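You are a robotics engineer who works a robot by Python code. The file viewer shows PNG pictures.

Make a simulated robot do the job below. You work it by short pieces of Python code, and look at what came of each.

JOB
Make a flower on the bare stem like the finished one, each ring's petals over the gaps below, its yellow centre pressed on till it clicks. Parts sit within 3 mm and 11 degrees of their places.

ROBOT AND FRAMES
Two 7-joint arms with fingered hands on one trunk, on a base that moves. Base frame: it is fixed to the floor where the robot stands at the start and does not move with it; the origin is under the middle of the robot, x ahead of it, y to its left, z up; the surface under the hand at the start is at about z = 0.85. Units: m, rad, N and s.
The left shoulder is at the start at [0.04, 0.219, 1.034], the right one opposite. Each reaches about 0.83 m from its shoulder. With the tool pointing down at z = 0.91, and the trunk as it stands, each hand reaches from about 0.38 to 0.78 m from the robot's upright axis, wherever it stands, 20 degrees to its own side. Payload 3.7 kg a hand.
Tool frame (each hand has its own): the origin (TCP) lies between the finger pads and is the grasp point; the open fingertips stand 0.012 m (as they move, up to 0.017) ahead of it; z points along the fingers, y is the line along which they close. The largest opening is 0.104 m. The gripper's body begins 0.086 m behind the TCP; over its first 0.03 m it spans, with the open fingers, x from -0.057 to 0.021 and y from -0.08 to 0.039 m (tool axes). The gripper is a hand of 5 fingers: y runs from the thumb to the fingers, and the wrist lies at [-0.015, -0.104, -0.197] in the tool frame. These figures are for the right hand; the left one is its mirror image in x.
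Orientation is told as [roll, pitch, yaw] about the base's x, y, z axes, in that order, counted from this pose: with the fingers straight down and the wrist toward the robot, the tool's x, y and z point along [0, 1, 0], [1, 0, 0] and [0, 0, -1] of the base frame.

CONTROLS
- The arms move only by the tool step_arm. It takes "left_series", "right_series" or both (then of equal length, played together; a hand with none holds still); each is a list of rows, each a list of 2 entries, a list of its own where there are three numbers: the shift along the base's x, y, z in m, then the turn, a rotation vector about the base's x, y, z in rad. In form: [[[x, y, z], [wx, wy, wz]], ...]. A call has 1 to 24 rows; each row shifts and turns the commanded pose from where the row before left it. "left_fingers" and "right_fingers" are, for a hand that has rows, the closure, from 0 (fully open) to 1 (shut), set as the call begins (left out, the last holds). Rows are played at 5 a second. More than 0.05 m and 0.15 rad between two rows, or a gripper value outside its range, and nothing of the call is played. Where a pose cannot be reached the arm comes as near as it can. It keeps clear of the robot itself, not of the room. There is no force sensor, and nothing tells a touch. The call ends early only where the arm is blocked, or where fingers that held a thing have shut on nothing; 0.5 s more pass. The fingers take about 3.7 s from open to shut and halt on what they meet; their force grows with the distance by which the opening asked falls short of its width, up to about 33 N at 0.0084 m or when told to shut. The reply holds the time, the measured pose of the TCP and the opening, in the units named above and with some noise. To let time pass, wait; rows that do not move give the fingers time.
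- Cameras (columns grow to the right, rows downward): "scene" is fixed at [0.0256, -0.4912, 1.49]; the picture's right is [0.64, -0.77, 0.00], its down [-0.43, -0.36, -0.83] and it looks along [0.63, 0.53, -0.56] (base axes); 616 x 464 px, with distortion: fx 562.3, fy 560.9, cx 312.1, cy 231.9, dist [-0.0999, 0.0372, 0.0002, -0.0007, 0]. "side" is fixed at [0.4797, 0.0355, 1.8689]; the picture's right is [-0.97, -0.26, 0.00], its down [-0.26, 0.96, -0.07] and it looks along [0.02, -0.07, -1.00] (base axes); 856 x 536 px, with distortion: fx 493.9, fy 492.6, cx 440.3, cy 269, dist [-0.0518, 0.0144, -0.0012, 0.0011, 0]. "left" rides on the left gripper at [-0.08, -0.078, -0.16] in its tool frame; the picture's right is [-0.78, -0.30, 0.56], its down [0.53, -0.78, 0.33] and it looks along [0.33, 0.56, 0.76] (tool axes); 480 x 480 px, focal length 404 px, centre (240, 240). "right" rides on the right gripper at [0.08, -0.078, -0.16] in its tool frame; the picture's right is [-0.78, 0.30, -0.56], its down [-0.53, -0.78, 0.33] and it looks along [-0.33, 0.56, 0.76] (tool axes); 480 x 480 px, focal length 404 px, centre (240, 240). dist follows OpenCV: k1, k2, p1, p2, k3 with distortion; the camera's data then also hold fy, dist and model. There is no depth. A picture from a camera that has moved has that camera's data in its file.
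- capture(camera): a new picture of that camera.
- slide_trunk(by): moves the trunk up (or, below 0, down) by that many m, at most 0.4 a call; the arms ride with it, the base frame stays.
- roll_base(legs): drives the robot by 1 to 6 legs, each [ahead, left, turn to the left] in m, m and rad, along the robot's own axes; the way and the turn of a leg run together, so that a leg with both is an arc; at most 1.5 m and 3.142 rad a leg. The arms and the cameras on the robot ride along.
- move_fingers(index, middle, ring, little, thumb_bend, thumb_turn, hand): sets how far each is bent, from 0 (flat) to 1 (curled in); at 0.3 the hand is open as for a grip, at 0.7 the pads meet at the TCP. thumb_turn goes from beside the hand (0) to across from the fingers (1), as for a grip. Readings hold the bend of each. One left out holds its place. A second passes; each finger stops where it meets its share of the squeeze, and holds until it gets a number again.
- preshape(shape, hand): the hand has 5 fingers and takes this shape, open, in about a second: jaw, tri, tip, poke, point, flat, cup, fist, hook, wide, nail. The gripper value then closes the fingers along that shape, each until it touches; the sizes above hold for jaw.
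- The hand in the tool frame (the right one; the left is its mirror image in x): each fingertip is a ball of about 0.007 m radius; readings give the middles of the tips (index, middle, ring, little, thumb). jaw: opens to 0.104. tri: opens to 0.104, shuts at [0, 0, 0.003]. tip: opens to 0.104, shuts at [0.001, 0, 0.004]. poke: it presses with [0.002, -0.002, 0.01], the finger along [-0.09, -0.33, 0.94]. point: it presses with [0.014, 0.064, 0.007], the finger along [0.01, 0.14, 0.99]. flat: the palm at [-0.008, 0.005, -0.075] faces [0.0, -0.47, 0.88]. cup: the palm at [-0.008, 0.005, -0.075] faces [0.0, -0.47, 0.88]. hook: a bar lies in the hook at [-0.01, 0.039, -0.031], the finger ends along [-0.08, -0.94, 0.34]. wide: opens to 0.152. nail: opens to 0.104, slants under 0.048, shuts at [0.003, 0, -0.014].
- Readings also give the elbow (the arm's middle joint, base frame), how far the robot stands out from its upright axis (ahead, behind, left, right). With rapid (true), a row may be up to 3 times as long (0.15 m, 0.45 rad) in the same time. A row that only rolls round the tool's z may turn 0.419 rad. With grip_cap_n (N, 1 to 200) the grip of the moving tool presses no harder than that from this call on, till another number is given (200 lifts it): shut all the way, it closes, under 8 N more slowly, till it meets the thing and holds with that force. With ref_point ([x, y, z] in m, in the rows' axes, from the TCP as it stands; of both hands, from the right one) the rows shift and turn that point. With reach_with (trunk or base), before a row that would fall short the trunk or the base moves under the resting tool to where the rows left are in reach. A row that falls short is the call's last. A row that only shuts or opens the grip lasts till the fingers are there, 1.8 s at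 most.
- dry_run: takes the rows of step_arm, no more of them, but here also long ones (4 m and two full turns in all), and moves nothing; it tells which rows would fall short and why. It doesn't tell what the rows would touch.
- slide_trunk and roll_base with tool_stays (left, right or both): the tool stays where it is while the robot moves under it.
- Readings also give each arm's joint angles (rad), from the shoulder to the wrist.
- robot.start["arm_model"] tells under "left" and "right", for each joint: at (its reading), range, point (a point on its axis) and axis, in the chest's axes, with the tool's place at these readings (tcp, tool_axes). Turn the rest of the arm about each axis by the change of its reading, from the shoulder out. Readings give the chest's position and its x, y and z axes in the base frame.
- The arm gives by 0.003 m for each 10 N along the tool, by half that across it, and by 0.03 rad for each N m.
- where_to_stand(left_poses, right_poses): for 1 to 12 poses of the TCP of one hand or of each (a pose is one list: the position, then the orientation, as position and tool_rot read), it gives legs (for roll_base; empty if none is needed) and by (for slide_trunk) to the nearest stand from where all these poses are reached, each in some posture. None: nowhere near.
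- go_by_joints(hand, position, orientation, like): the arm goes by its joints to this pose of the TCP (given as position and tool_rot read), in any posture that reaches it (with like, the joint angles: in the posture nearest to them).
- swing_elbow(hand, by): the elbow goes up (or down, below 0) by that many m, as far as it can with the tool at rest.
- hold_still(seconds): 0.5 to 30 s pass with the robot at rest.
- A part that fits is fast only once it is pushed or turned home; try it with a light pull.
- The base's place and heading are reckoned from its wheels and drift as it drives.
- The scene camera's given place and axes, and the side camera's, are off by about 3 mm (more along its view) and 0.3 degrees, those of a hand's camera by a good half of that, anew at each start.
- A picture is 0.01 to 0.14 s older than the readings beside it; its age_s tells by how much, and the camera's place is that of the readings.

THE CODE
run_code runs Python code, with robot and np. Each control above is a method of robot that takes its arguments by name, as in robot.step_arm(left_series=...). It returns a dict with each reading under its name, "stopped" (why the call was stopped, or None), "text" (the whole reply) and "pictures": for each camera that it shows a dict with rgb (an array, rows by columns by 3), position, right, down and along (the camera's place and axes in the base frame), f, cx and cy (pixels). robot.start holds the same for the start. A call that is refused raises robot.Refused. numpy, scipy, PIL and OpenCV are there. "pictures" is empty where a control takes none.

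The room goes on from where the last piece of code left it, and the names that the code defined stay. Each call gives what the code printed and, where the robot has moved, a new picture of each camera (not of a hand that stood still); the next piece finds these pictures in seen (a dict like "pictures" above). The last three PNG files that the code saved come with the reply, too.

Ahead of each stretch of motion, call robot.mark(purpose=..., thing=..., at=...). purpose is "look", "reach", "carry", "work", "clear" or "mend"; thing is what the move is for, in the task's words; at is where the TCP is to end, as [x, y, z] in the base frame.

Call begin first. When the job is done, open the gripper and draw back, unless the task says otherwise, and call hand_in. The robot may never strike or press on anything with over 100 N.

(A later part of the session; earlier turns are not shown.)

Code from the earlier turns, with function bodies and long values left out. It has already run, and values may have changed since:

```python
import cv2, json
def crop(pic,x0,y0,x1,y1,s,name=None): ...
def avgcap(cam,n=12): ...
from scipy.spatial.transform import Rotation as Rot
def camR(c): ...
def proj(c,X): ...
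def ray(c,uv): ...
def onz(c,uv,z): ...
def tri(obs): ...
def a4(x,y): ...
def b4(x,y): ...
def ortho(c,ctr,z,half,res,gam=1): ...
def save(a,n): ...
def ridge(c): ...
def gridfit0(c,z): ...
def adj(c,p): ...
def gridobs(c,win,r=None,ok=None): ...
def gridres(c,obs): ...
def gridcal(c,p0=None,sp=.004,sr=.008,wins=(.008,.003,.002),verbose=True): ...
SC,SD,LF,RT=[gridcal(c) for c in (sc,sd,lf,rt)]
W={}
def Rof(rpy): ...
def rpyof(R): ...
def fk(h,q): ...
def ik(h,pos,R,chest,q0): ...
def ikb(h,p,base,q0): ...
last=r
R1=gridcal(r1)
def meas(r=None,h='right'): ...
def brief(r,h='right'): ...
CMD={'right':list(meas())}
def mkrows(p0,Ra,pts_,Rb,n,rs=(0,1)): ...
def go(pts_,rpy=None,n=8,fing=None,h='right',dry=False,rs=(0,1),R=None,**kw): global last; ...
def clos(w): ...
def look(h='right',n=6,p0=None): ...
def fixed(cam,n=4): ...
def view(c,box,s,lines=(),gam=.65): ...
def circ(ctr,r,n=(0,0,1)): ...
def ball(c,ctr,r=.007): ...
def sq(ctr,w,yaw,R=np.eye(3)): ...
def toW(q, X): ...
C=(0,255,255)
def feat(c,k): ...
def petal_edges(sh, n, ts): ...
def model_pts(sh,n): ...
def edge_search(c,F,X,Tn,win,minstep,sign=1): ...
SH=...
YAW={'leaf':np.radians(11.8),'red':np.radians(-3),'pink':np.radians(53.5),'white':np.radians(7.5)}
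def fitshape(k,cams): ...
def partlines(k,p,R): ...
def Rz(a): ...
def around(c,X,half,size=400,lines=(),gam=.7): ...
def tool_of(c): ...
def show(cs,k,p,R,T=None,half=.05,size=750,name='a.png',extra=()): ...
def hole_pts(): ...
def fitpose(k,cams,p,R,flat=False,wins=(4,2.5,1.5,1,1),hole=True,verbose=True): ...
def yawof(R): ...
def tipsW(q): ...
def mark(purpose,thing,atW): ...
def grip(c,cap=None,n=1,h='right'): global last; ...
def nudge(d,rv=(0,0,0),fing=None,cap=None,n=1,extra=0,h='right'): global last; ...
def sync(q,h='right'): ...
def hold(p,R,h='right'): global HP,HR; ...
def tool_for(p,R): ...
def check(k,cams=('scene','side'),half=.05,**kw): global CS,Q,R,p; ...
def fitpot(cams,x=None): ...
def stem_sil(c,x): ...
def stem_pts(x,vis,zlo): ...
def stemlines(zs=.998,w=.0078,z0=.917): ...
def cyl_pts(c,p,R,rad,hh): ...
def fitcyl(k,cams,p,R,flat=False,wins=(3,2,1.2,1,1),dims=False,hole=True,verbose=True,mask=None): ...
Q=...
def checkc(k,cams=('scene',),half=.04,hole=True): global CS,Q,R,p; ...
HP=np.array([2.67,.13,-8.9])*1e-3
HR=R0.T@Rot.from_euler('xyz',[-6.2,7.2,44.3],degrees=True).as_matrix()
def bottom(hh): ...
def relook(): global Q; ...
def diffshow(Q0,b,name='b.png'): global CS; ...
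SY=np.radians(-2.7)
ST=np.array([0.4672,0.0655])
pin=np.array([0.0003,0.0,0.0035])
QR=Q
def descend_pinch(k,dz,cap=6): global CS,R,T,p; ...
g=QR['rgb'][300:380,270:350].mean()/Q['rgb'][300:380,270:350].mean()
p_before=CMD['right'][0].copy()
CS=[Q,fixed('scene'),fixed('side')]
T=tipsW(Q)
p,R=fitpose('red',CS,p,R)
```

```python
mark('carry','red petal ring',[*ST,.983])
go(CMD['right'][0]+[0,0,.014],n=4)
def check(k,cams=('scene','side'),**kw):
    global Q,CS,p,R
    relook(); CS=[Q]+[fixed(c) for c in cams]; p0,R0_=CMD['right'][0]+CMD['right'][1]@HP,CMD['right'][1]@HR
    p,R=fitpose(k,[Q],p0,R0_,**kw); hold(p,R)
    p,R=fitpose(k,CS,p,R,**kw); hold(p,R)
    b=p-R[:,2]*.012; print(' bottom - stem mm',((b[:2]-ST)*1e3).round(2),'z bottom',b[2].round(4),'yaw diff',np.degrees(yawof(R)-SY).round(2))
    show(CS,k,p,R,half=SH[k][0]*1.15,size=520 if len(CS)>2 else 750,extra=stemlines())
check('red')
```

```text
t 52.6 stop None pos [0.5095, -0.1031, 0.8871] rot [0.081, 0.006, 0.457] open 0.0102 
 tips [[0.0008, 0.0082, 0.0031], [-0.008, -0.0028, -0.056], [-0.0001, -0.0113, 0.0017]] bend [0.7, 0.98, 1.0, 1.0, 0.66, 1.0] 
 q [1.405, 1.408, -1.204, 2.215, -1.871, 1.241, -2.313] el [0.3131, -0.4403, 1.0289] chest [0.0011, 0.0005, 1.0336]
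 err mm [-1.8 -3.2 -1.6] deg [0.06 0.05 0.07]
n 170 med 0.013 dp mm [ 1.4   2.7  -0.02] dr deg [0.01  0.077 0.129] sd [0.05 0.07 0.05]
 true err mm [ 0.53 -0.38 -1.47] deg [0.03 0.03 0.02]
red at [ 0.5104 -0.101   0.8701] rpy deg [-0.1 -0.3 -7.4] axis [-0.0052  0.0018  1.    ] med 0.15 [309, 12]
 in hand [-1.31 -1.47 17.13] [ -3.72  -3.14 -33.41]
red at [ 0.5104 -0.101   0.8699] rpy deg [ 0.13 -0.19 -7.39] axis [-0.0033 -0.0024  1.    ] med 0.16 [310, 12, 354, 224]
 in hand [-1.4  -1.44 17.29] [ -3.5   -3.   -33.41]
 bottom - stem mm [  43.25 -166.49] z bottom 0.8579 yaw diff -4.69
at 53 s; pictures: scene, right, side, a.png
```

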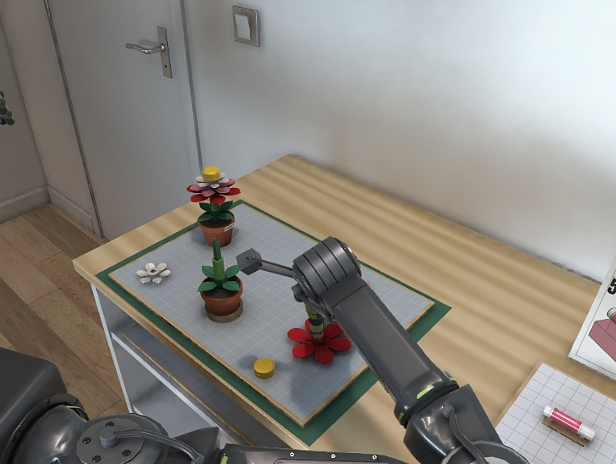

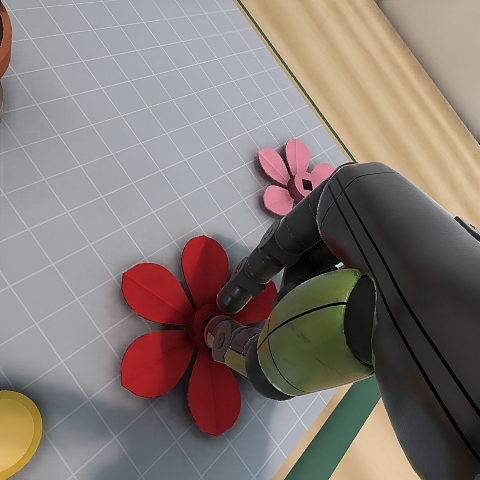

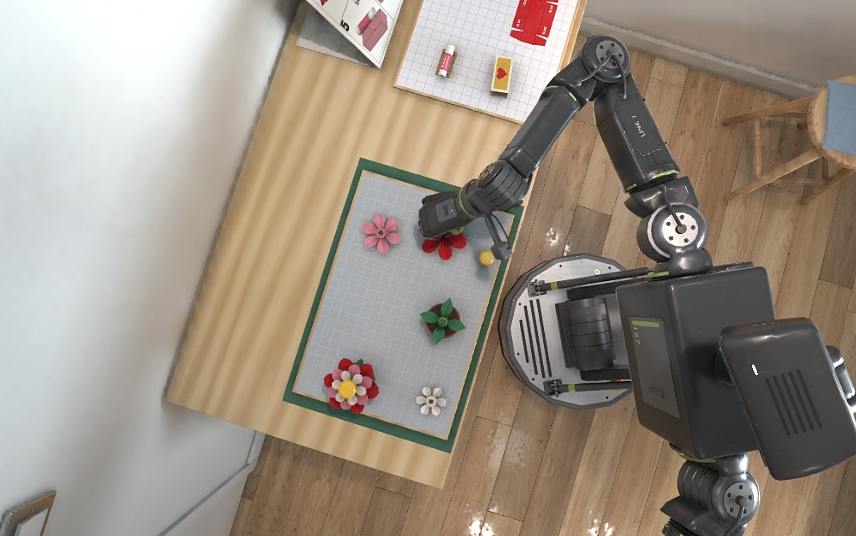

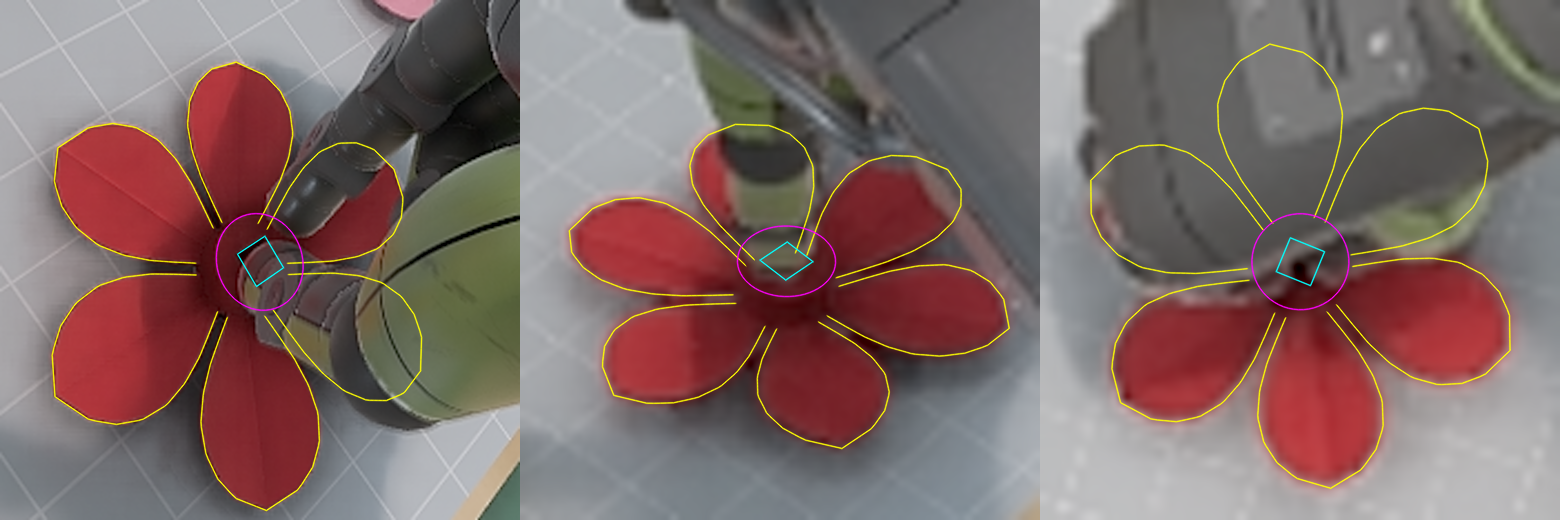

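```python
W['red']=np.r_[p[:2],.870]; YAW['red']=yawof(R)
Rg=Rof([.07,0,YAW['red']+np.pi/6]); tgt=W['red']+[0,0,-.0035]-Rg@pin
mark('mend','red petal ring',tgt)
p0,R0_=CMD['right']
nudge(np.r_[(tgt-p0)[:2],-.002],Rot.from_matrix(Rg@R0_.T).as_rotvec(),fing=0.02,n=4,extra=10)
relook(); T=tipsW(Q); CS=[Q,fixed('scene')]; print((T[[0,4]]-W['red'])*1e3)
show(CS,'red',W['red'],Rz(YAW['red']),T,half=.08)
```

```text
t 55.7 stop None pos [0.5092, -0.1043, 0.8839] rot [0.075, -0.002, 0.393] open 0.0974 
 tips [[0.0001, 0.0585, 0.0018], [-0.0093, -0.0033, -0.0474], [0.0003, -0.0584, 0.0028]] bend [0.31, 0.93, 0.95, 0.96, 0.33, 0.97] 
 q [1.401, 1.407, -1.206, 2.244, -1.923, 1.269, -2.224] el [0.3148, -0.4394, 1.0299] chest [0.0011, 0.0005, 1.0336]
n 147 med 0.015 dp mm [1.11 2.91 1.14] dr deg [0.023 0.023 0.053] sd [0.05 0.08 0.07]
 true err mm [-0.3   0.09  0.01] deg [ 0.35  0.06 -0.01]
[[ 53.8239  22.29    13.5305]
 [-54.1998 -22.3889  12.3848]]
at 56 s; pictures: scene, right, side, a.png
```

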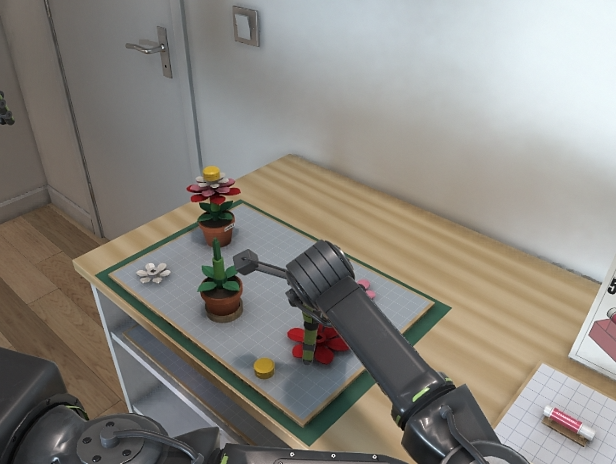

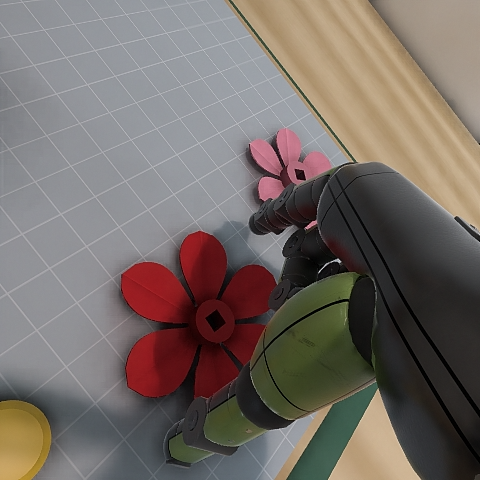

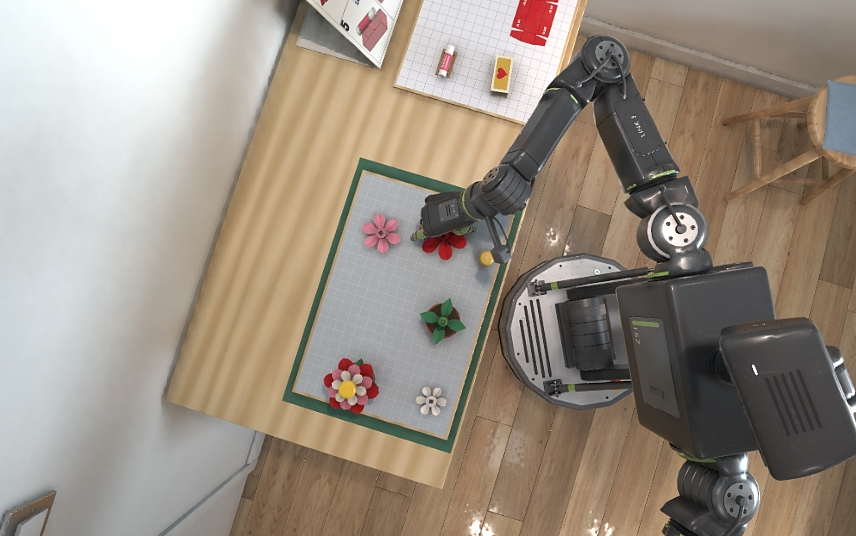

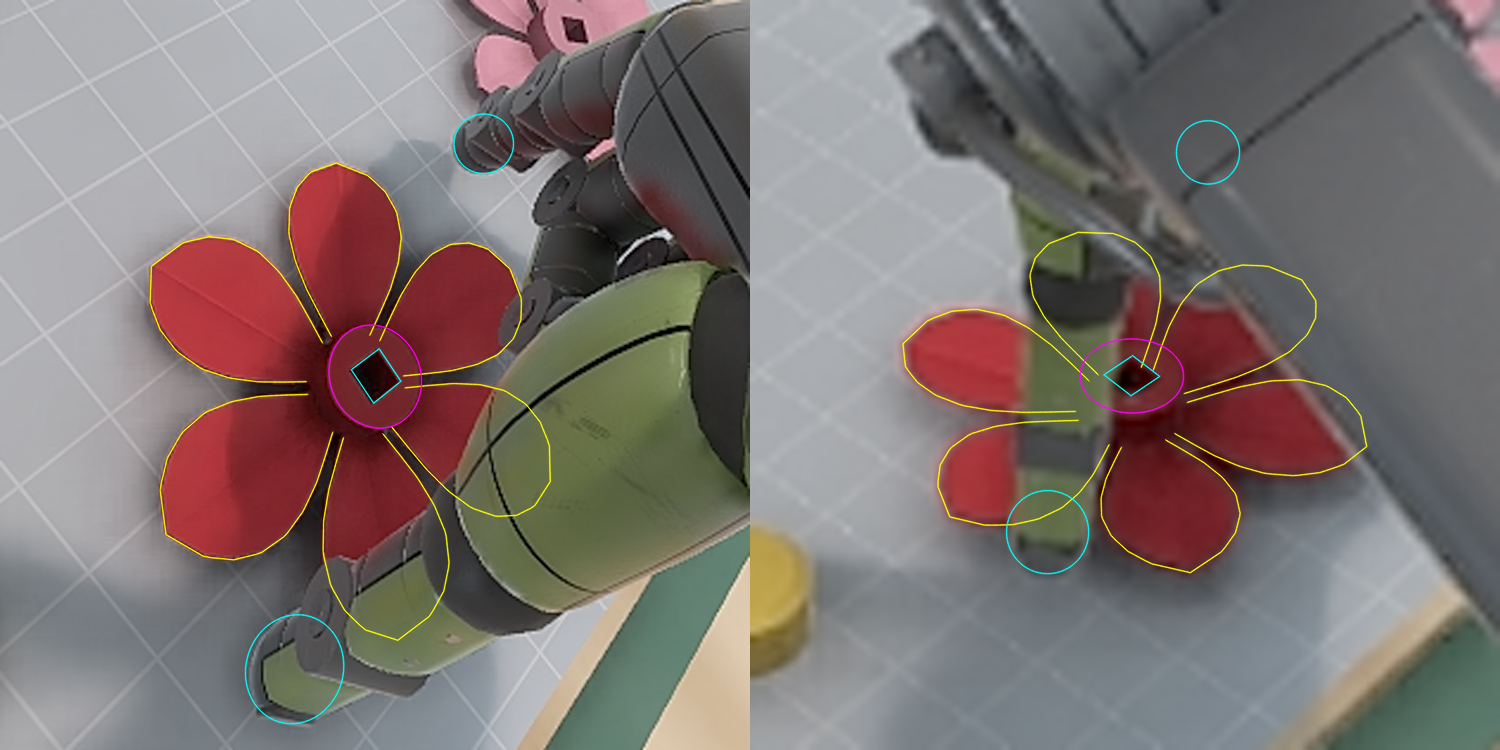

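```python
def descend_notch(k,z=.8697,cap=5):
    global p,R,CS,T
    Rg=CMD['right'][1]; tgt=W[k]-Rg@pin; tgt[2]=z
    go([[tgt[0],tgt[1],tgt[2]+.006],tgt+[0,0,.0003]],n=4); relook()
    p,R=fitpose(k,[Q],W[k],Rz(YAW[k]),flat=True)
    e=CMD['right'][0]-tgt; print('e',e*1e3,last['chest axes'][2])
    if np.linalg.norm(p-W[k])<.001 and np.linalg.norm(e)<.0028 and e[2]<.002:
        nudge(-e if np.linalg.norm(e)>.0005 else np.zeros(3),fing=1,cap=cap,extra=8)
        relook(); CS=[Q,fixed('scene'),fixed('side')]; T=tipsW(Q); print(CMD['right'][0],last['chest axes'][2])
        p,R=fitpose(k,CS,p,R); hold(p,R); print((T[[0,4]]-p)*1e3)
        show(CS[:2],k,p,R,T,half=SH[k][0]*1.3)
mark('reach','red petal ring',tgt)
descend_notch('red')
```

```text
t 56.8 stop None pos [0.5066, -0.1044, 0.8685] rot [0.074, -0.001, 0.393] open 0.0974 
 tips [[0.0001, 0.0585, 0.0018], [-0.0093, -0.0033, -0.0474], [0.0003, -0.0584, 0.0028]] bend [0.31, 0.93, 0.95, 0.96, 0.33, 0.97] 
 q [1.365, 1.414, -1.227, 2.253, -1.965, 1.23, -2.208] el [0.3138, -0.4427, 1.0267] chest [0.0011, 0.0004, 1.0336]
 err mm [-4.  -2.9 -1.5] deg [-0.12 -0.02 -0.09]
n 133 med 0.016 dp mm [1.31 2.41 0.96] dr deg [-0.006  0.019  0.106] sd [0.04 0.08 0.07]
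 true err mm [-0.81  0.32 -0.25] deg [-0.    0.    0.01]
red at [ 0.5104 -0.101   0.87  ] rpy deg [ 0.    0.   -7.44] axis [0. 0. 1.] med 0.18 [321, 28]
e [-0.8131  0.3184  0.0501] [0.001, 0.0001, 1.0]
t 60.6 stop None pos [0.5084, -0.1044, 0.8695] rot [0.076, 0.001, 0.395] open 0.0635 
 tips [[0.0, 0.031, 0.0033], [-0.0092, -0.0031, -0.0574], [0.0003, -0.0462, 0.0031]] bend [0.51, 1.0, 1.0, 1.0, 0.4, 1.0] 
 q [1.365, 1.414, -1.227, 2.248, -1.963, 1.229, -2.213] el [0.312, -0.4404, 1.0251] chest [0.0009, 0.0004, 1.0336]
n 137 med 0.014 dp mm [1.06 3.1  1.42] dr deg [ 0.013  0.005 -0.016] sd [0.04 0.08 0.06]
 true err mm [ 0.51 -0.37  0.5 ] deg [-0.02  0.01 -0.01]
[ 0.5111 -0.1019  0.8702] [0.0008, 0.0001, 1.0]
red at [ 0.5065 -0.1037  0.8699] rpy deg [ 0.23 -0.63 -7.23] axis [-0.011  -0.004   0.9999] med 0.2 [310, 28, 216, 252]
 in hand [ 0.08 -5.01  0.28] [ -3.5   -2.71 -29.73]
[[ 33.1921  13.9757  -2.9822]
 [-38.1871 -15.4346  -2.8398]]
at 61 s; pictures: scene, right, side, a.png
```

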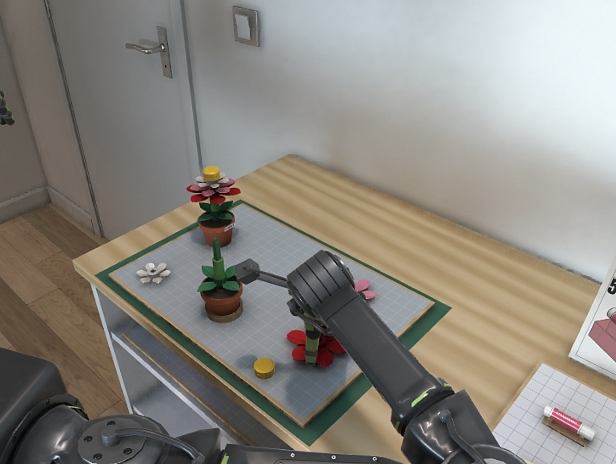

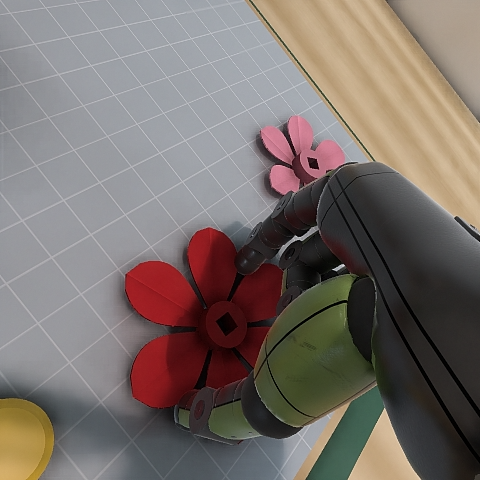

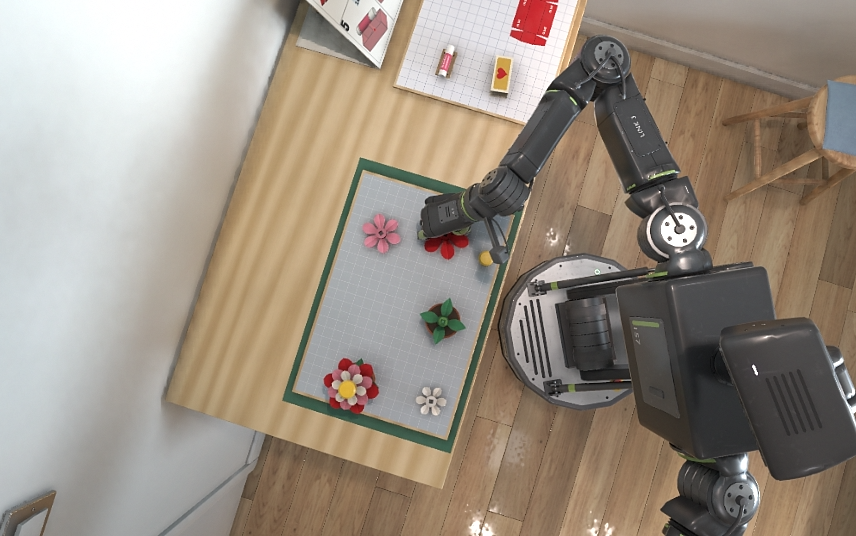

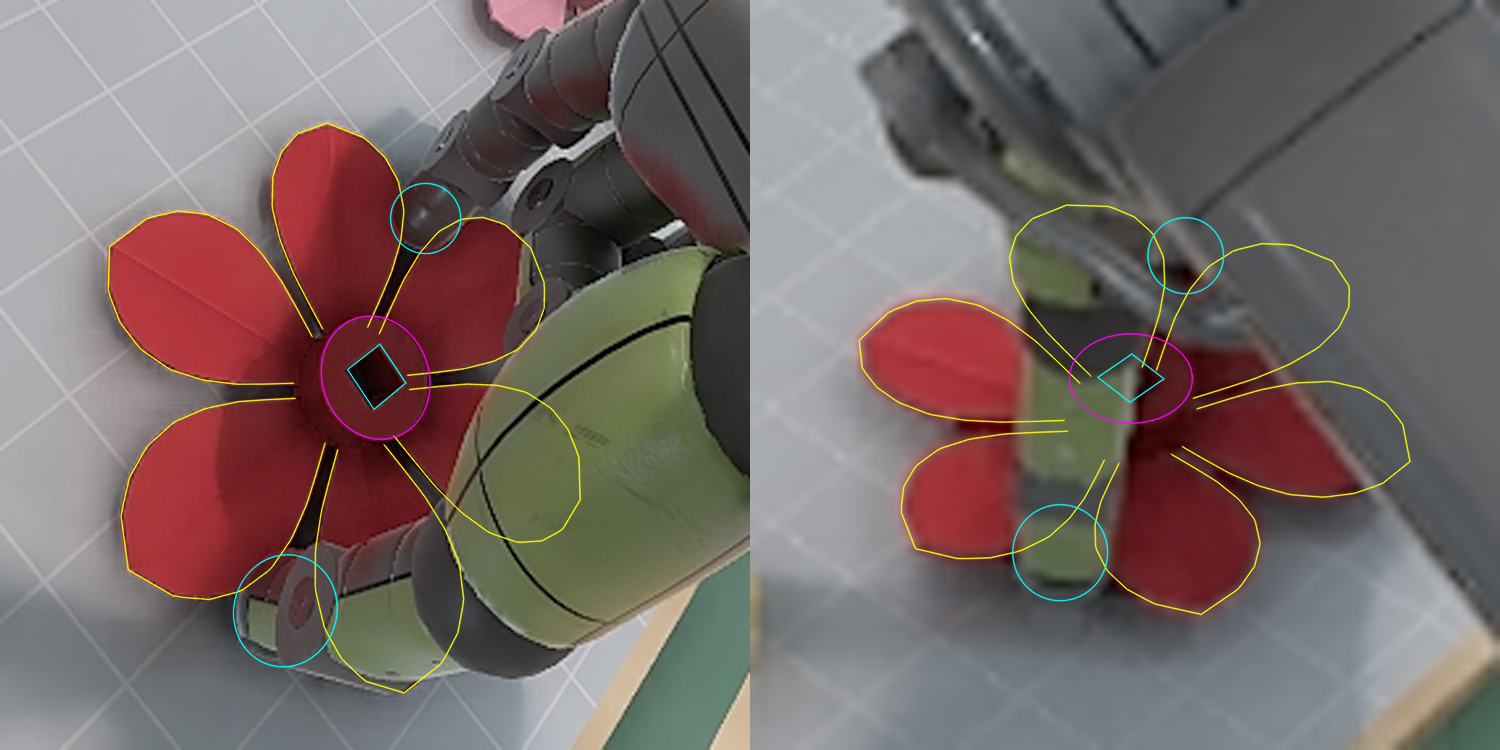

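```python
mark('carry','red petal ring',[*ST,.980])
go(CMD['right'][0]+[0,0,.015],n=4)
check('red')
```

```text
t 61.6 stop stopped in row 4 (right hand): the held thing left the tool; the commanded pose is now the measured one pos [0.5075, -0.1052, 0.8834] rot [0.076, -0.001, 0.395] open 0.0409 
 tips [[0.0016, 0.0213, 0.0044], [-0.0091, -0.0039, -0.0502], [-0.0002, -0.0352, 0.004]] bend [0.58, 0.95, 0.97, 0.98, 0.51, 1.0] 
 q [1.391, 1.41, -1.201, 2.243, -1.925, 1.264, -2.227] el [0.3139, -0.4431, 1.0284] chest [0.0011, 0.0005, 1.0336]
 err mm [-3.6 -3.3 -1.8] deg [0.01 0.01 0.03]
n 147 med 0.012 dp mm [1.41 3.71 1.37] dr deg [-0.006 -0.013 -0.03 ] sd [0.05 0.08 0.07]
 true err mm [3.62 2.46 0.38] deg [ 0.01 -0.03 -0.06]
red at [ 0.5129 -0.1073  0.8718] rpy deg [-9.59 -1.12 -8.13] axis [-0.0193  0.1666  0.9858] med 0.32 [73, 2]
 in hand [-5.78 -0.11 11.55] [-13.14  -4.59 -30.36]
red at [ 0.5095 -0.1062  0.8729] rpy deg [-13.82  -7.7   -8.1 ] axis [-0.1302  0.2389  0.9623] med 0.43 [72, 1, 68, 63]
 in hand [-3.45 -2.81 10.67] [-16.49 -11.67 -29.84]
 bottom - stem mm [  43.91 -174.61] z bottom 0.8613 yaw diff -6.33
at 62 s; pictures: scene, right, side, a.png
```

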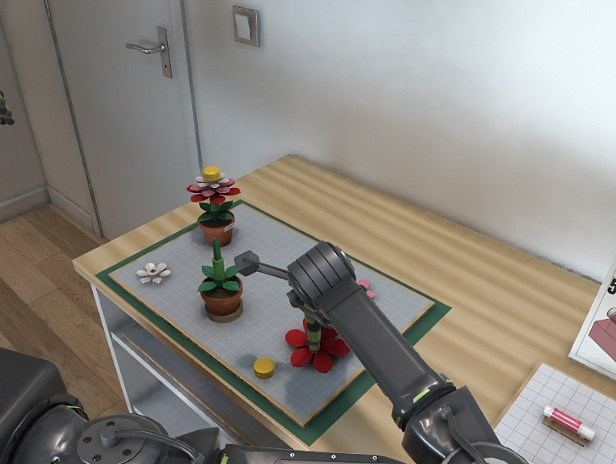

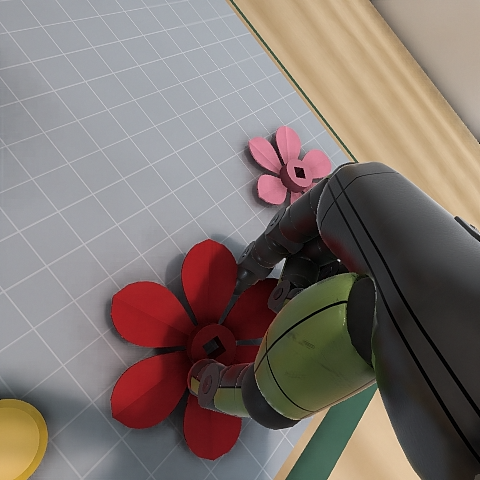

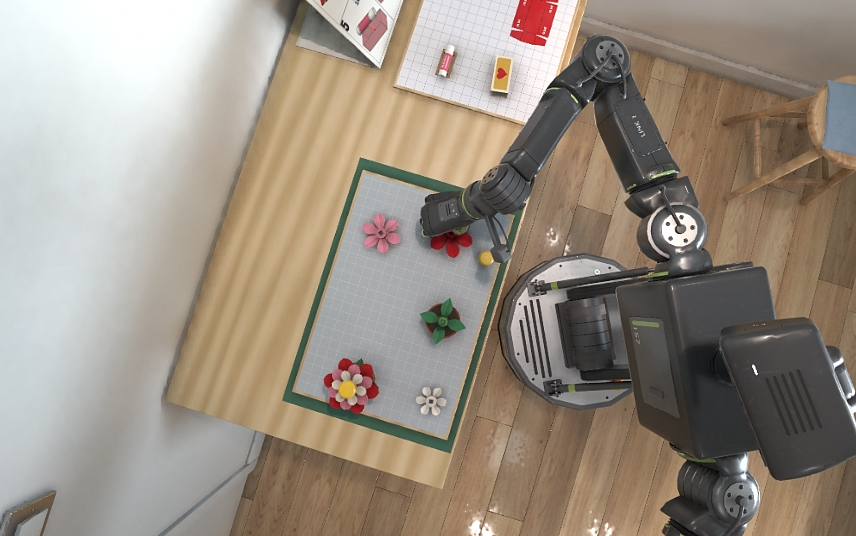

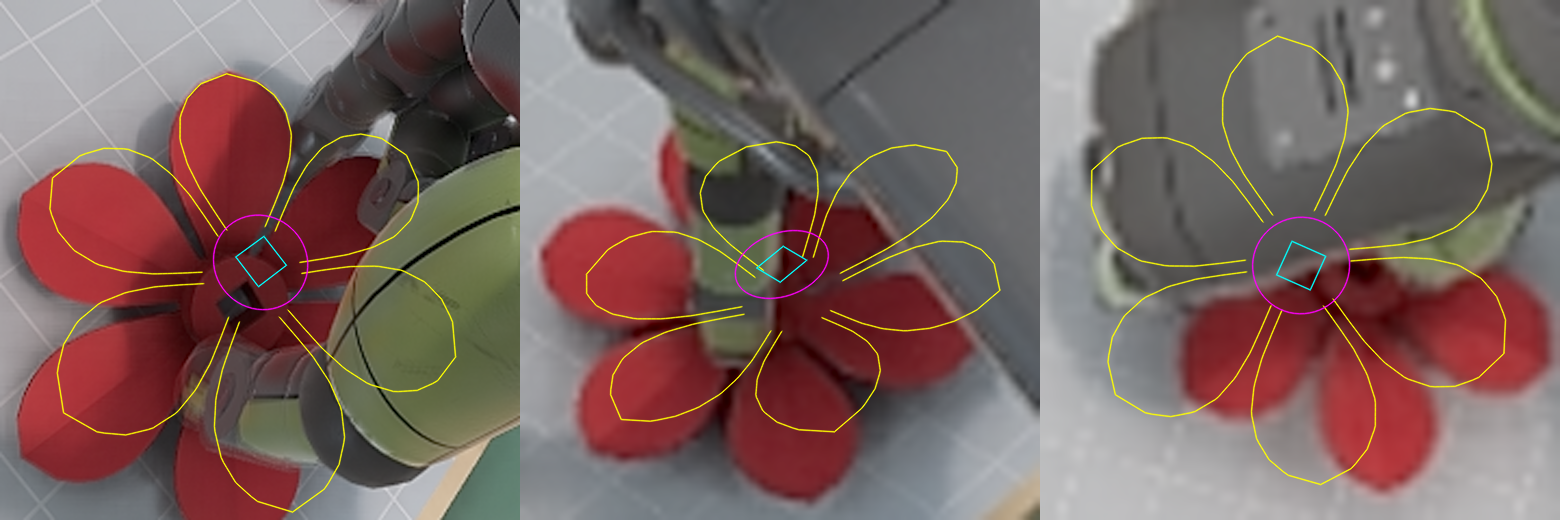

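```python
Q=look(); sync(Q); CS=[Q,fixed('scene'),fixed('side')]
pg=onz(Q,(211,346),.876); ax=np.array([-np.sin(.395),np.cos(.395),0])
best=[]
for tilt in (0,-.25,-.4):
    p,R=fitpose('red',CS,pg,Rot.from_rotvec(ax*tilt).as_matrix()@Rz(YAW['red']),wins=(6,4,2.5,1.5,1,1))
show(CS,'red',p,R,half=.07,size=520)
save(around(Q,p,.06,1000,[],.55),'b.png')
print(CMD['right'][0])
```

```text
n 146 med 0.015 dp mm [1.42 3.67 1.29] dr deg [-0.006 -0.017 -0.034] sd [0.05 0.08 0.07]
 true err mm [-0.08  0.02  0.01] deg [-0.    0.01  0.02]
red at [ 0.4955 -0.1092  0.8784] rpy deg [  7.11 -17.89  -8.42] axis [-0.3048 -0.1238  0.9443] med 0.18 [318, 27, 329, 214]
red at [ 0.4955 -0.1092  0.8784] rpy deg [  7.11 -17.89  -8.42] axis [-0.3048 -0.1238  0.9443] med 0.18 [318, 27, 329, 214]
red at [ 0.4955 -0.1092  0.8784] rpy deg [  7.11 -17.89  -8.42] axis [-0.3048 -0.1238  0.9443] med 0.18 [318, 27, 329, 214]
[ 0.511  -0.1027  0.8838]
at 62 s; pictures: a.png, b.png
```

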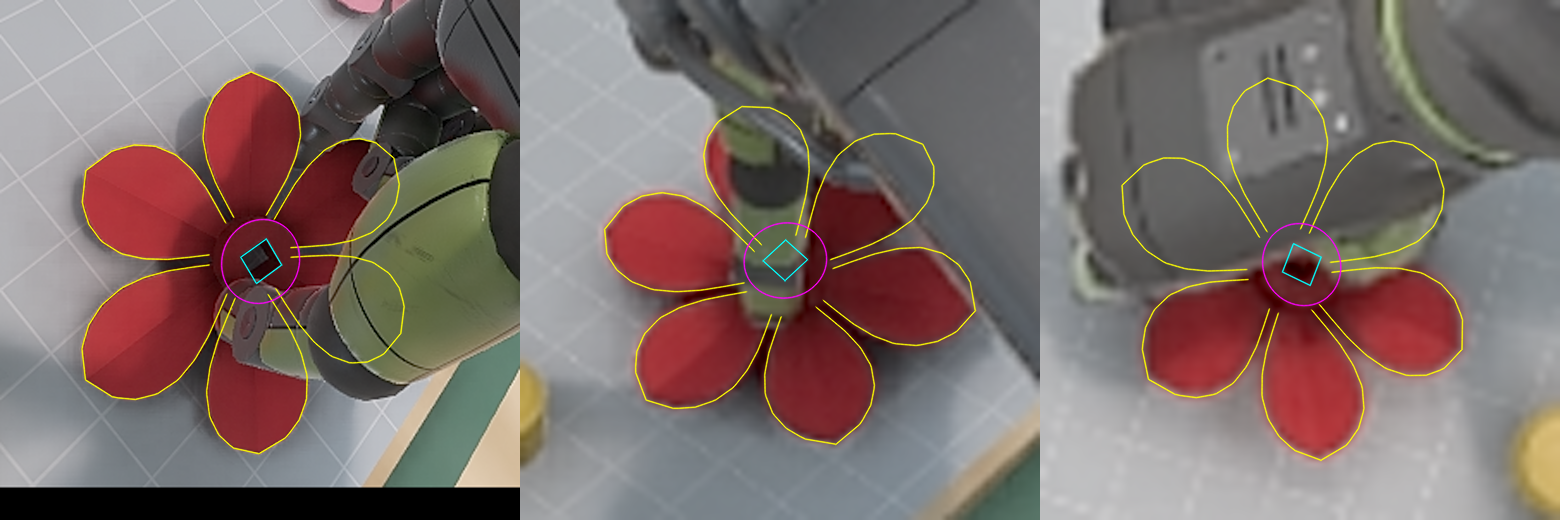

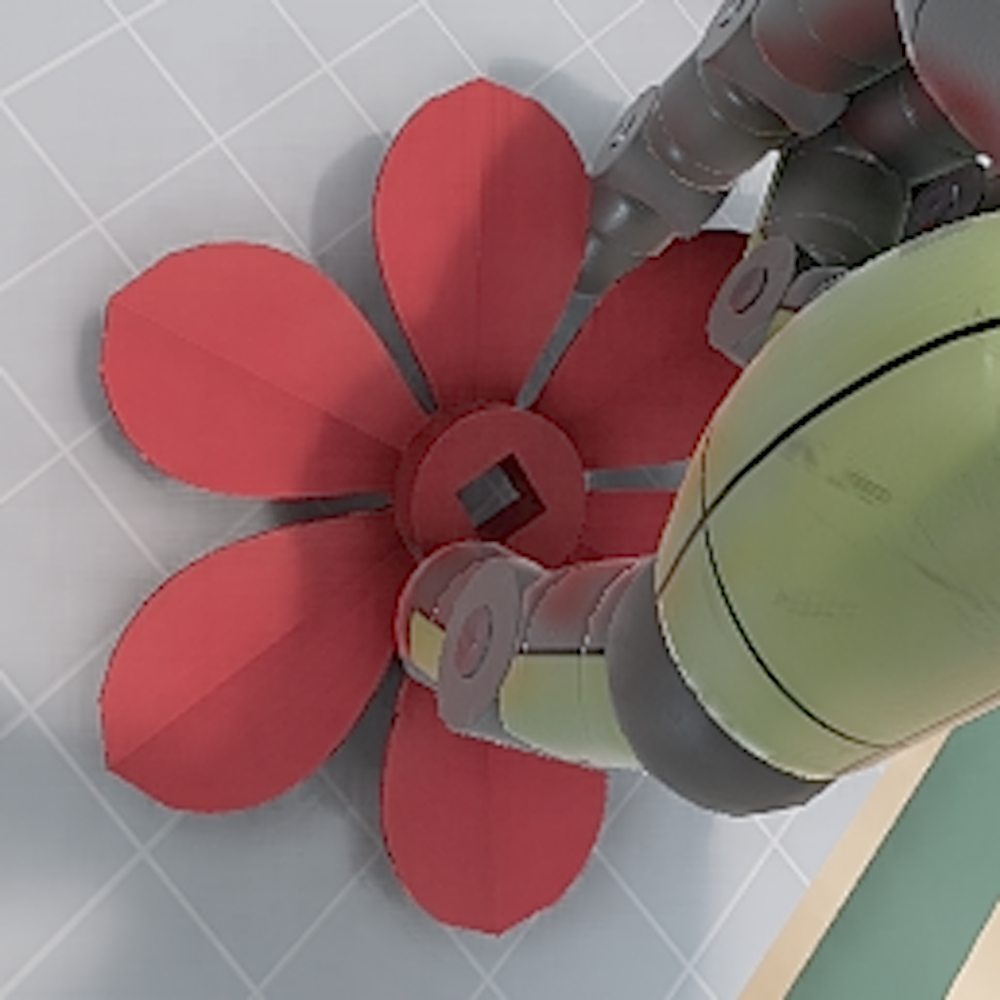

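```python
mark('mend','red petal ring',CMD['right'][0]+[0,0,-.004])
go(CMD['right'][0]+[0,0,-.004],n=6,fing=clos(.066))
relook(); CS=[Q,fixed('scene'),fixed('side')]
p,R=fitpose('red',CS,np.array([.500,-.107,.870]),Rz(YAW['red']),wins=(8,6,4,2.5,1.5,1,1))
show(CS,'red',p,R,tipsW(Q),half=.07,size=520)
```

```text
t 64.2 stop None pos [0.5093, -0.1055, 0.8791] rot [0.076, -0.001, 0.395] open 0.0697 
 tips [[-0.0001, 0.0398, 0.0036], [-0.0094, -0.004, -0.0458], [-0.0007, -0.0412, 0.0029]] bend [0.44, 0.93, 0.95, 0.96, 0.43, 1.0] 
 q [1.381, 1.408, -1.208, 2.246, -1.939, 1.255, -2.22] el [0.3132, -0.4434, 1.0289] chest [0.0011, 0.0005, 1.0336]
 err mm [-1.7 -2.8 -0.7] deg [-0.01  0.03  0.04]
n 142 med 0.016 dp mm [1.32 2.78 0.09] dr deg [-0.045 -0.005  0.015] sd [0.05 0.08 0.08]
 true err mm [-0.11  1.5  -0.5 ] deg [-0.02  0.01  0.02]
red at [ 0.5003 -0.1073  0.8698] rpy deg [ 0.23 -0.18 -7.26] axis [-0.0031 -0.0041  1.    ] med 0.17 [314, 28, 310, 223]
at 64 s; pictures: scene, right, side, a.png
```

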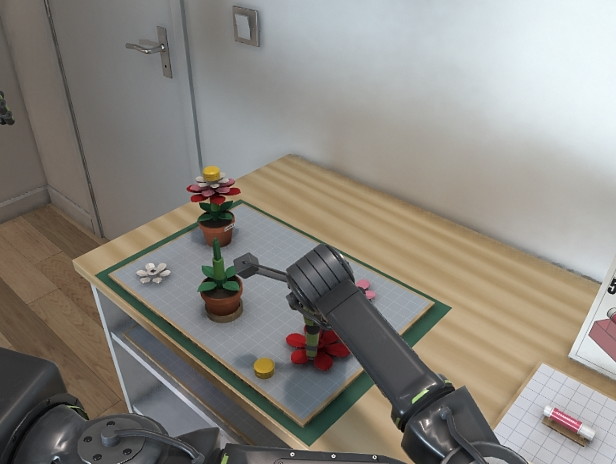

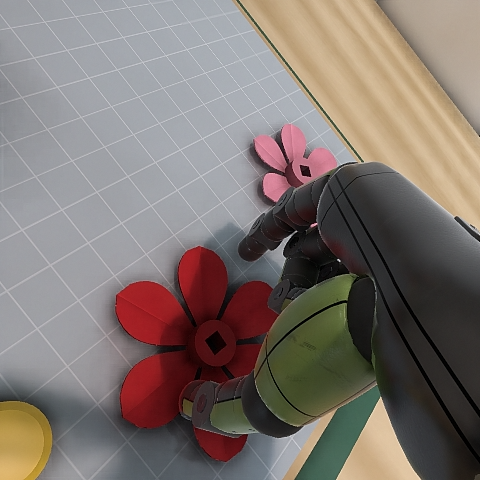

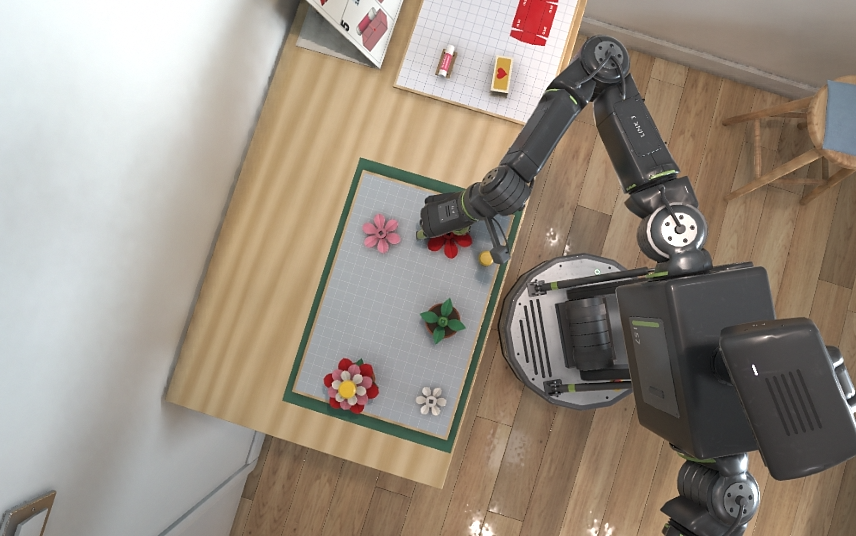

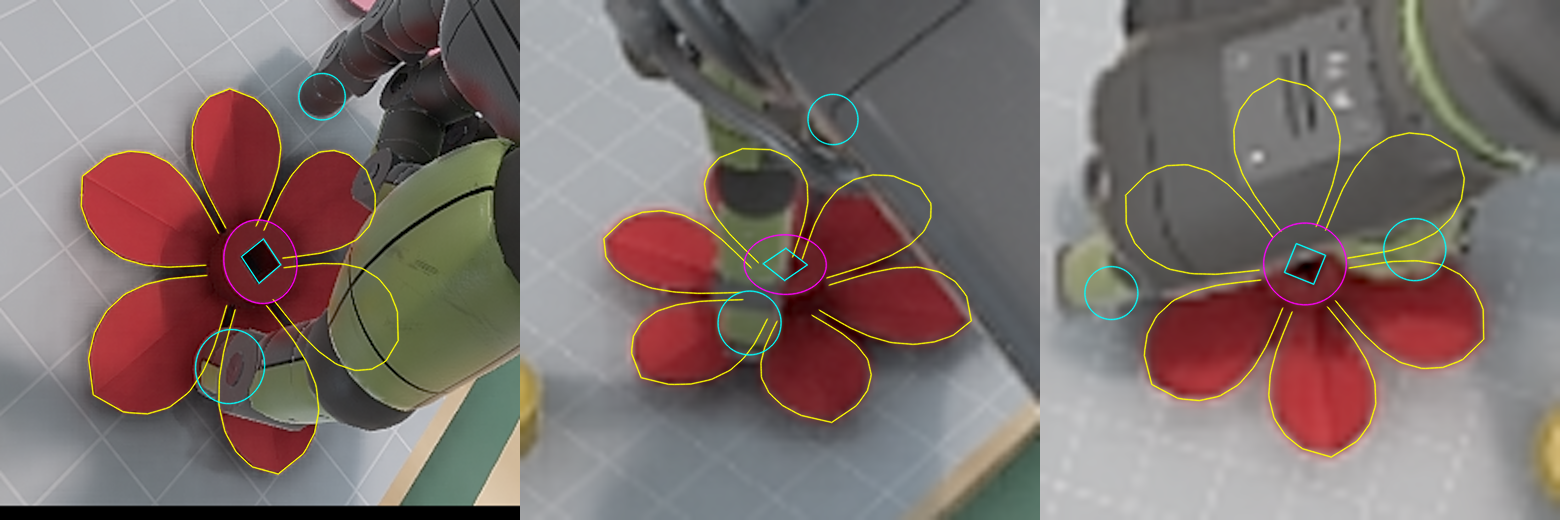

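```python
W['red']=np.r_[p[:2],.870]; YAW['red']=yawof(R)
mark('mend','red petal ring',W['red']+[0,0,-.005])
last=robot.preshape(shape='nail',hand='right'); brief(last)
Rg=Rof([.06,0,YAW['red']+np.pi/6]); tgt=W['red']-Rg@[.002,0,-.008]; tgt[2]=.882
go(tgt,R=Rg,n=10,fing=clos(.032),rs=(0,.6))
relook(); CS=[Q,fixed('scene'),fixed('side')]; T=tipsW(Q)
p,R=fitpose('red',CS,W['red'],Rz(YAW['red']),flat=True); print((T[[0,4]]-p)*1e3)
show(CS[:2],'red',p,R,T,half=.055)
save(around(Q,p+[0,0,.015],.04,1000,[],.55),'b.png')
```

```text
t 65.1 stop None pos [0.5093, -0.1058, 0.8791] rot [0.076, -0.001, 0.395] open 0.0908 
 tips [[-0.0002, 0.0577, 0.0025], [-0.0094, -0.004, -0.0458], [0.0003, -0.0591, 0.0022]] bend [0.31, 0.93, 0.95, 0.96, 0.35, 0.98] 
 q [1.381, 1.408, -1.208, 2.246, -1.939, 1.253, -2.222] el [0.3132, -0.4434, 1.0289] chest [0.0011, 0.0005, 1.0336]
t 67.6 stop None pos [0.4995, -0.1127, 0.882] rot [0.058, -0.004, 0.392] open 0.0312 
 tips [[0.0023, 0.0229, -0.0129], [-0.0094, -0.004, -0.0458], [0.002, -0.024, -0.0155]] bend [0.7, 0.93, 0.95, 0.96, 0.5, 1.0] 
 q [1.382, 1.445, -1.199, 2.288, -1.936, 1.265, -2.218] el [0.3045, -0.4449, 1.0291] chest [0.001, 0.0004, 1.0336]
 err mm [-1.4 -4.   0. ] deg [-0.02 -0.26 -0.28]
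n 144 med 0.017 dp mm [1.41 3.91 0.91] dr deg [-0.067 -0.092  0.035] sd [0.05 0.08 0.07]
 true err mm [ 0.27 -1.19 -0.13] deg [ 0.11 -0.25 -0.15]
red at [ 0.5002 -0.1073  0.87  ] rpy deg [ 0.   0.  -7.3] axis [0. 0. 1.] med 0.18 [324, 28, 278, 243]
[[ 21.4084   7.5525  24.9924]
 [-21.7294 -10.8879  27.3473]]
at 68 s; pictures: scene, right, side, a.png, b.png
```

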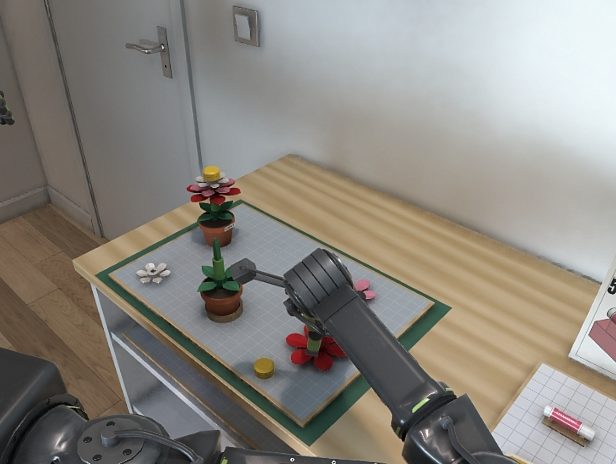

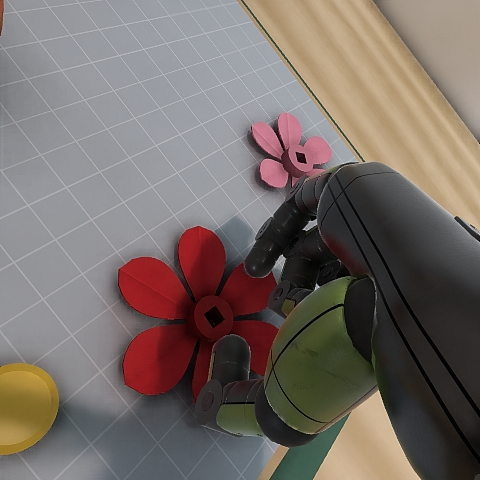

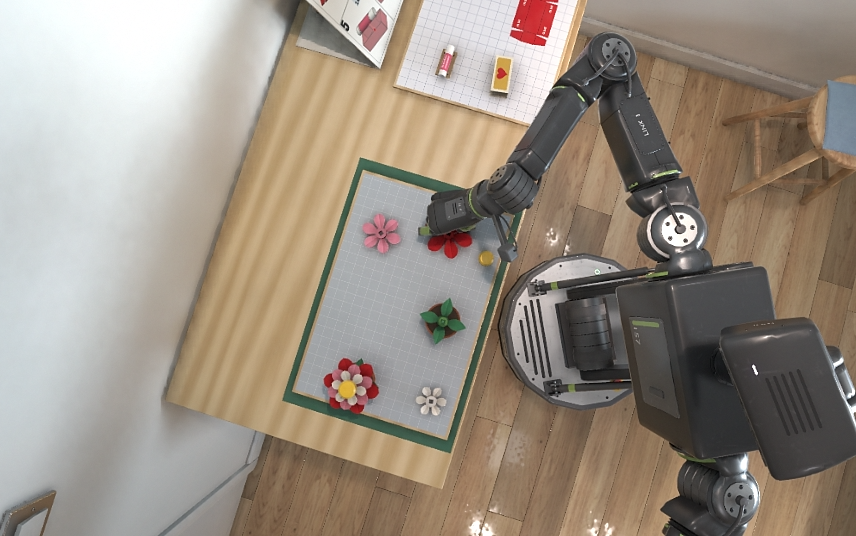

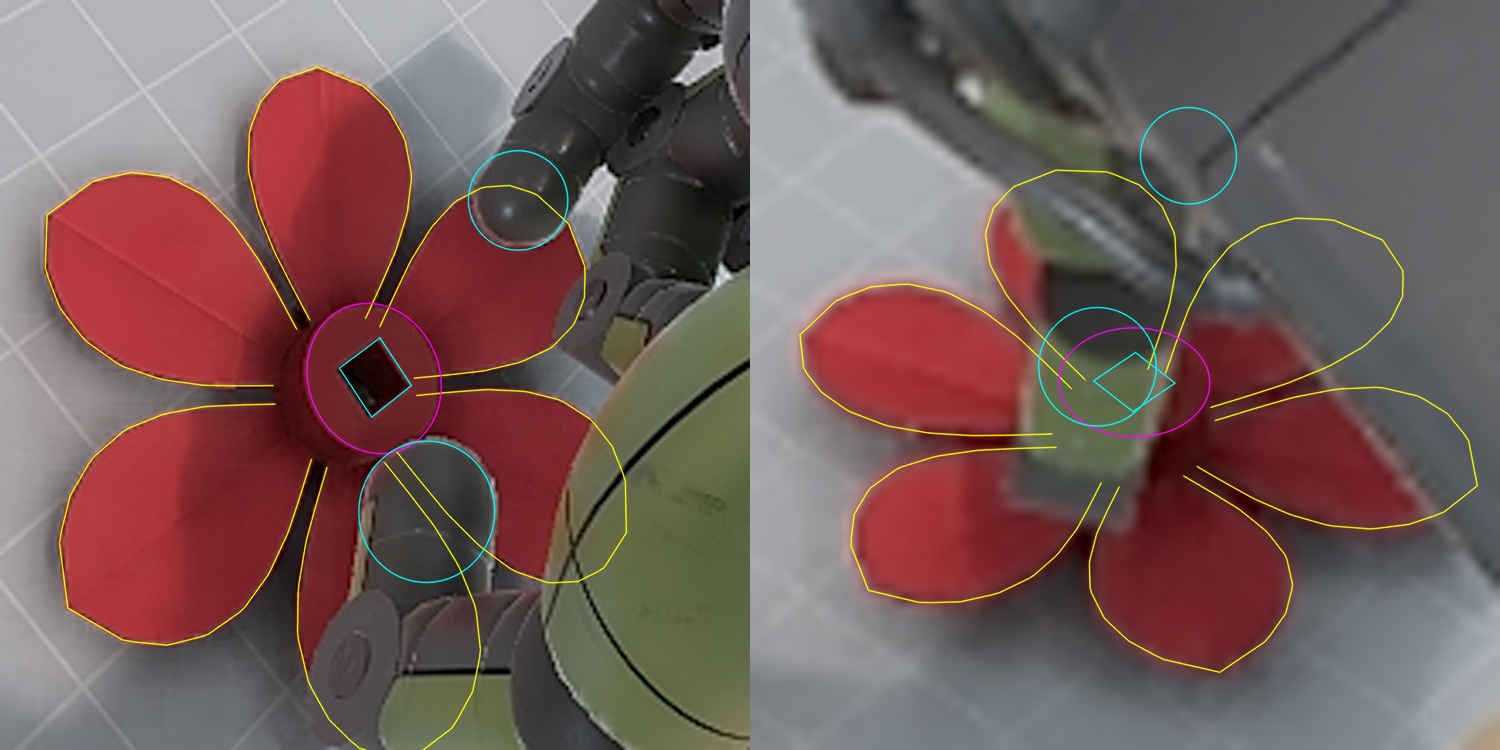

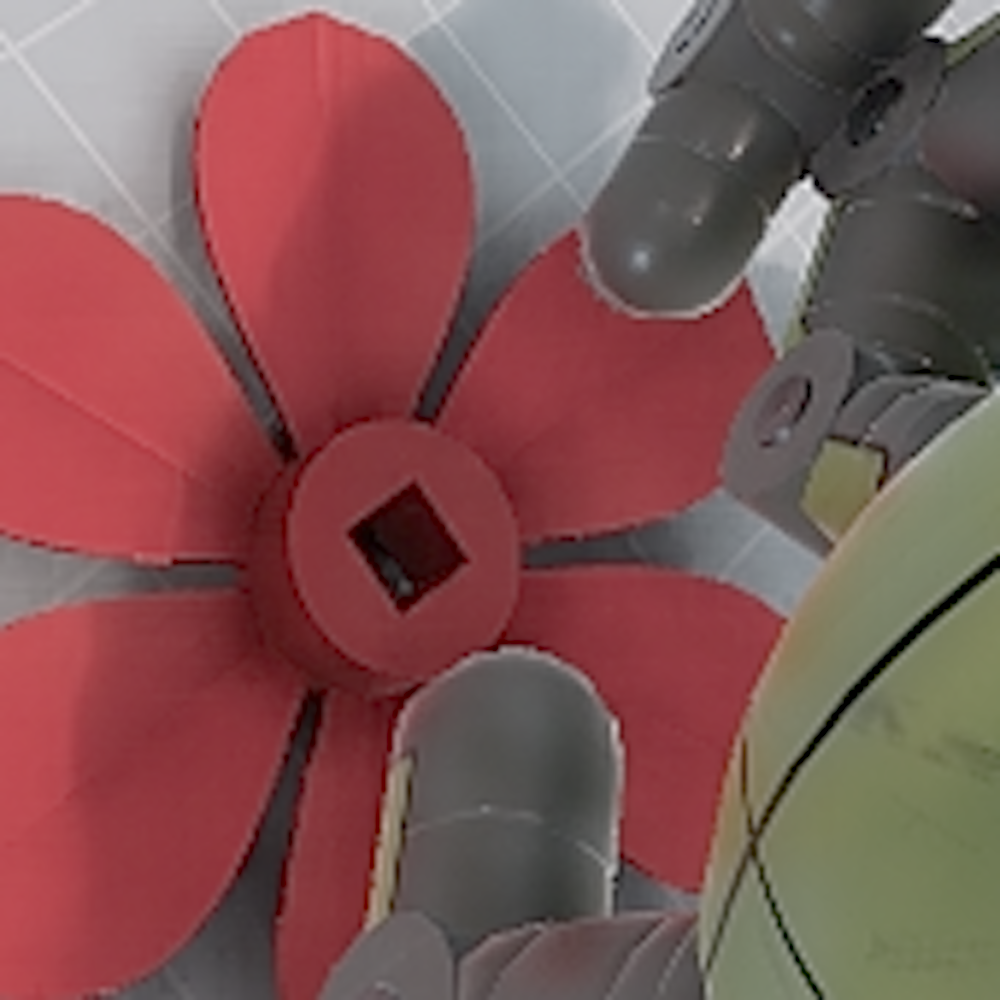

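```python
pinN=np.array([.0022,-.0005,-.0142])
Rg=CMD['right'][1]; tgt=W['red']+[0,0,.001]-Rg@pinN
mark('reach','red petal ring',tgt)
go([[tgt[0],tgt[1],tgt[2]+.010],tgt],n=6); relook(); print(last['chest axes'][2])
CS=[Q,fixed('scene'),fixed('side')]; T=tipsW(Q)
p,R=fitpose('red',CS,W['red'],Rz(YAW['red'])); print((T[[0,4]]-p)*1e3)
save(np.hstack([around(c,p,.035,750,[],.55) for c in CS[:2]]),'b.png')
```

```text
t 69.0 stop None pos [0.4994, -0.1119, 0.8571] rot [0.058, -0.004, 0.392] open 0.0312 
 tips [[0.0023, 0.0229, -0.0129], [-0.0094, -0.004, -0.0458], [0.002, -0.024, -0.0155]] bend [0.7, 0.93, 0.95, 0.96, 0.5, 1.0] 
 q [1.325, 1.45, -1.234, 2.299, -2.009, 1.206, -2.189] el [0.3028, -0.4484, 1.0284] chest [0.001, 0.0004, 1.0336]
 err mm [-1.9 -3.6  0.4] deg [-0.12 -0.01 -0.13]
n 118 med 0.024 dp mm [ 1.84  2.79 -0.4 ] dr deg [-0.007 -0.01  -0.017] sd [0.05 0.1  0.11]
 true err mm [-0.31 -0.79  1.24] deg [-0.05 -0.02 -0.04]
[0.0009, 0.0, 1.0]
red at [ 0.5003 -0.1073  0.8699] rpy deg [ 0.1  -0.35 -7.26] axis [-0.0061 -0.0018  1.    ] med 0.19 [258, 28, 150, 225]
[[ 21.257    8.3228   1.1333]
 [-21.8934 -10.0884   3.4859]]
at 69 s; pictures: scene, right, side, b.png
```

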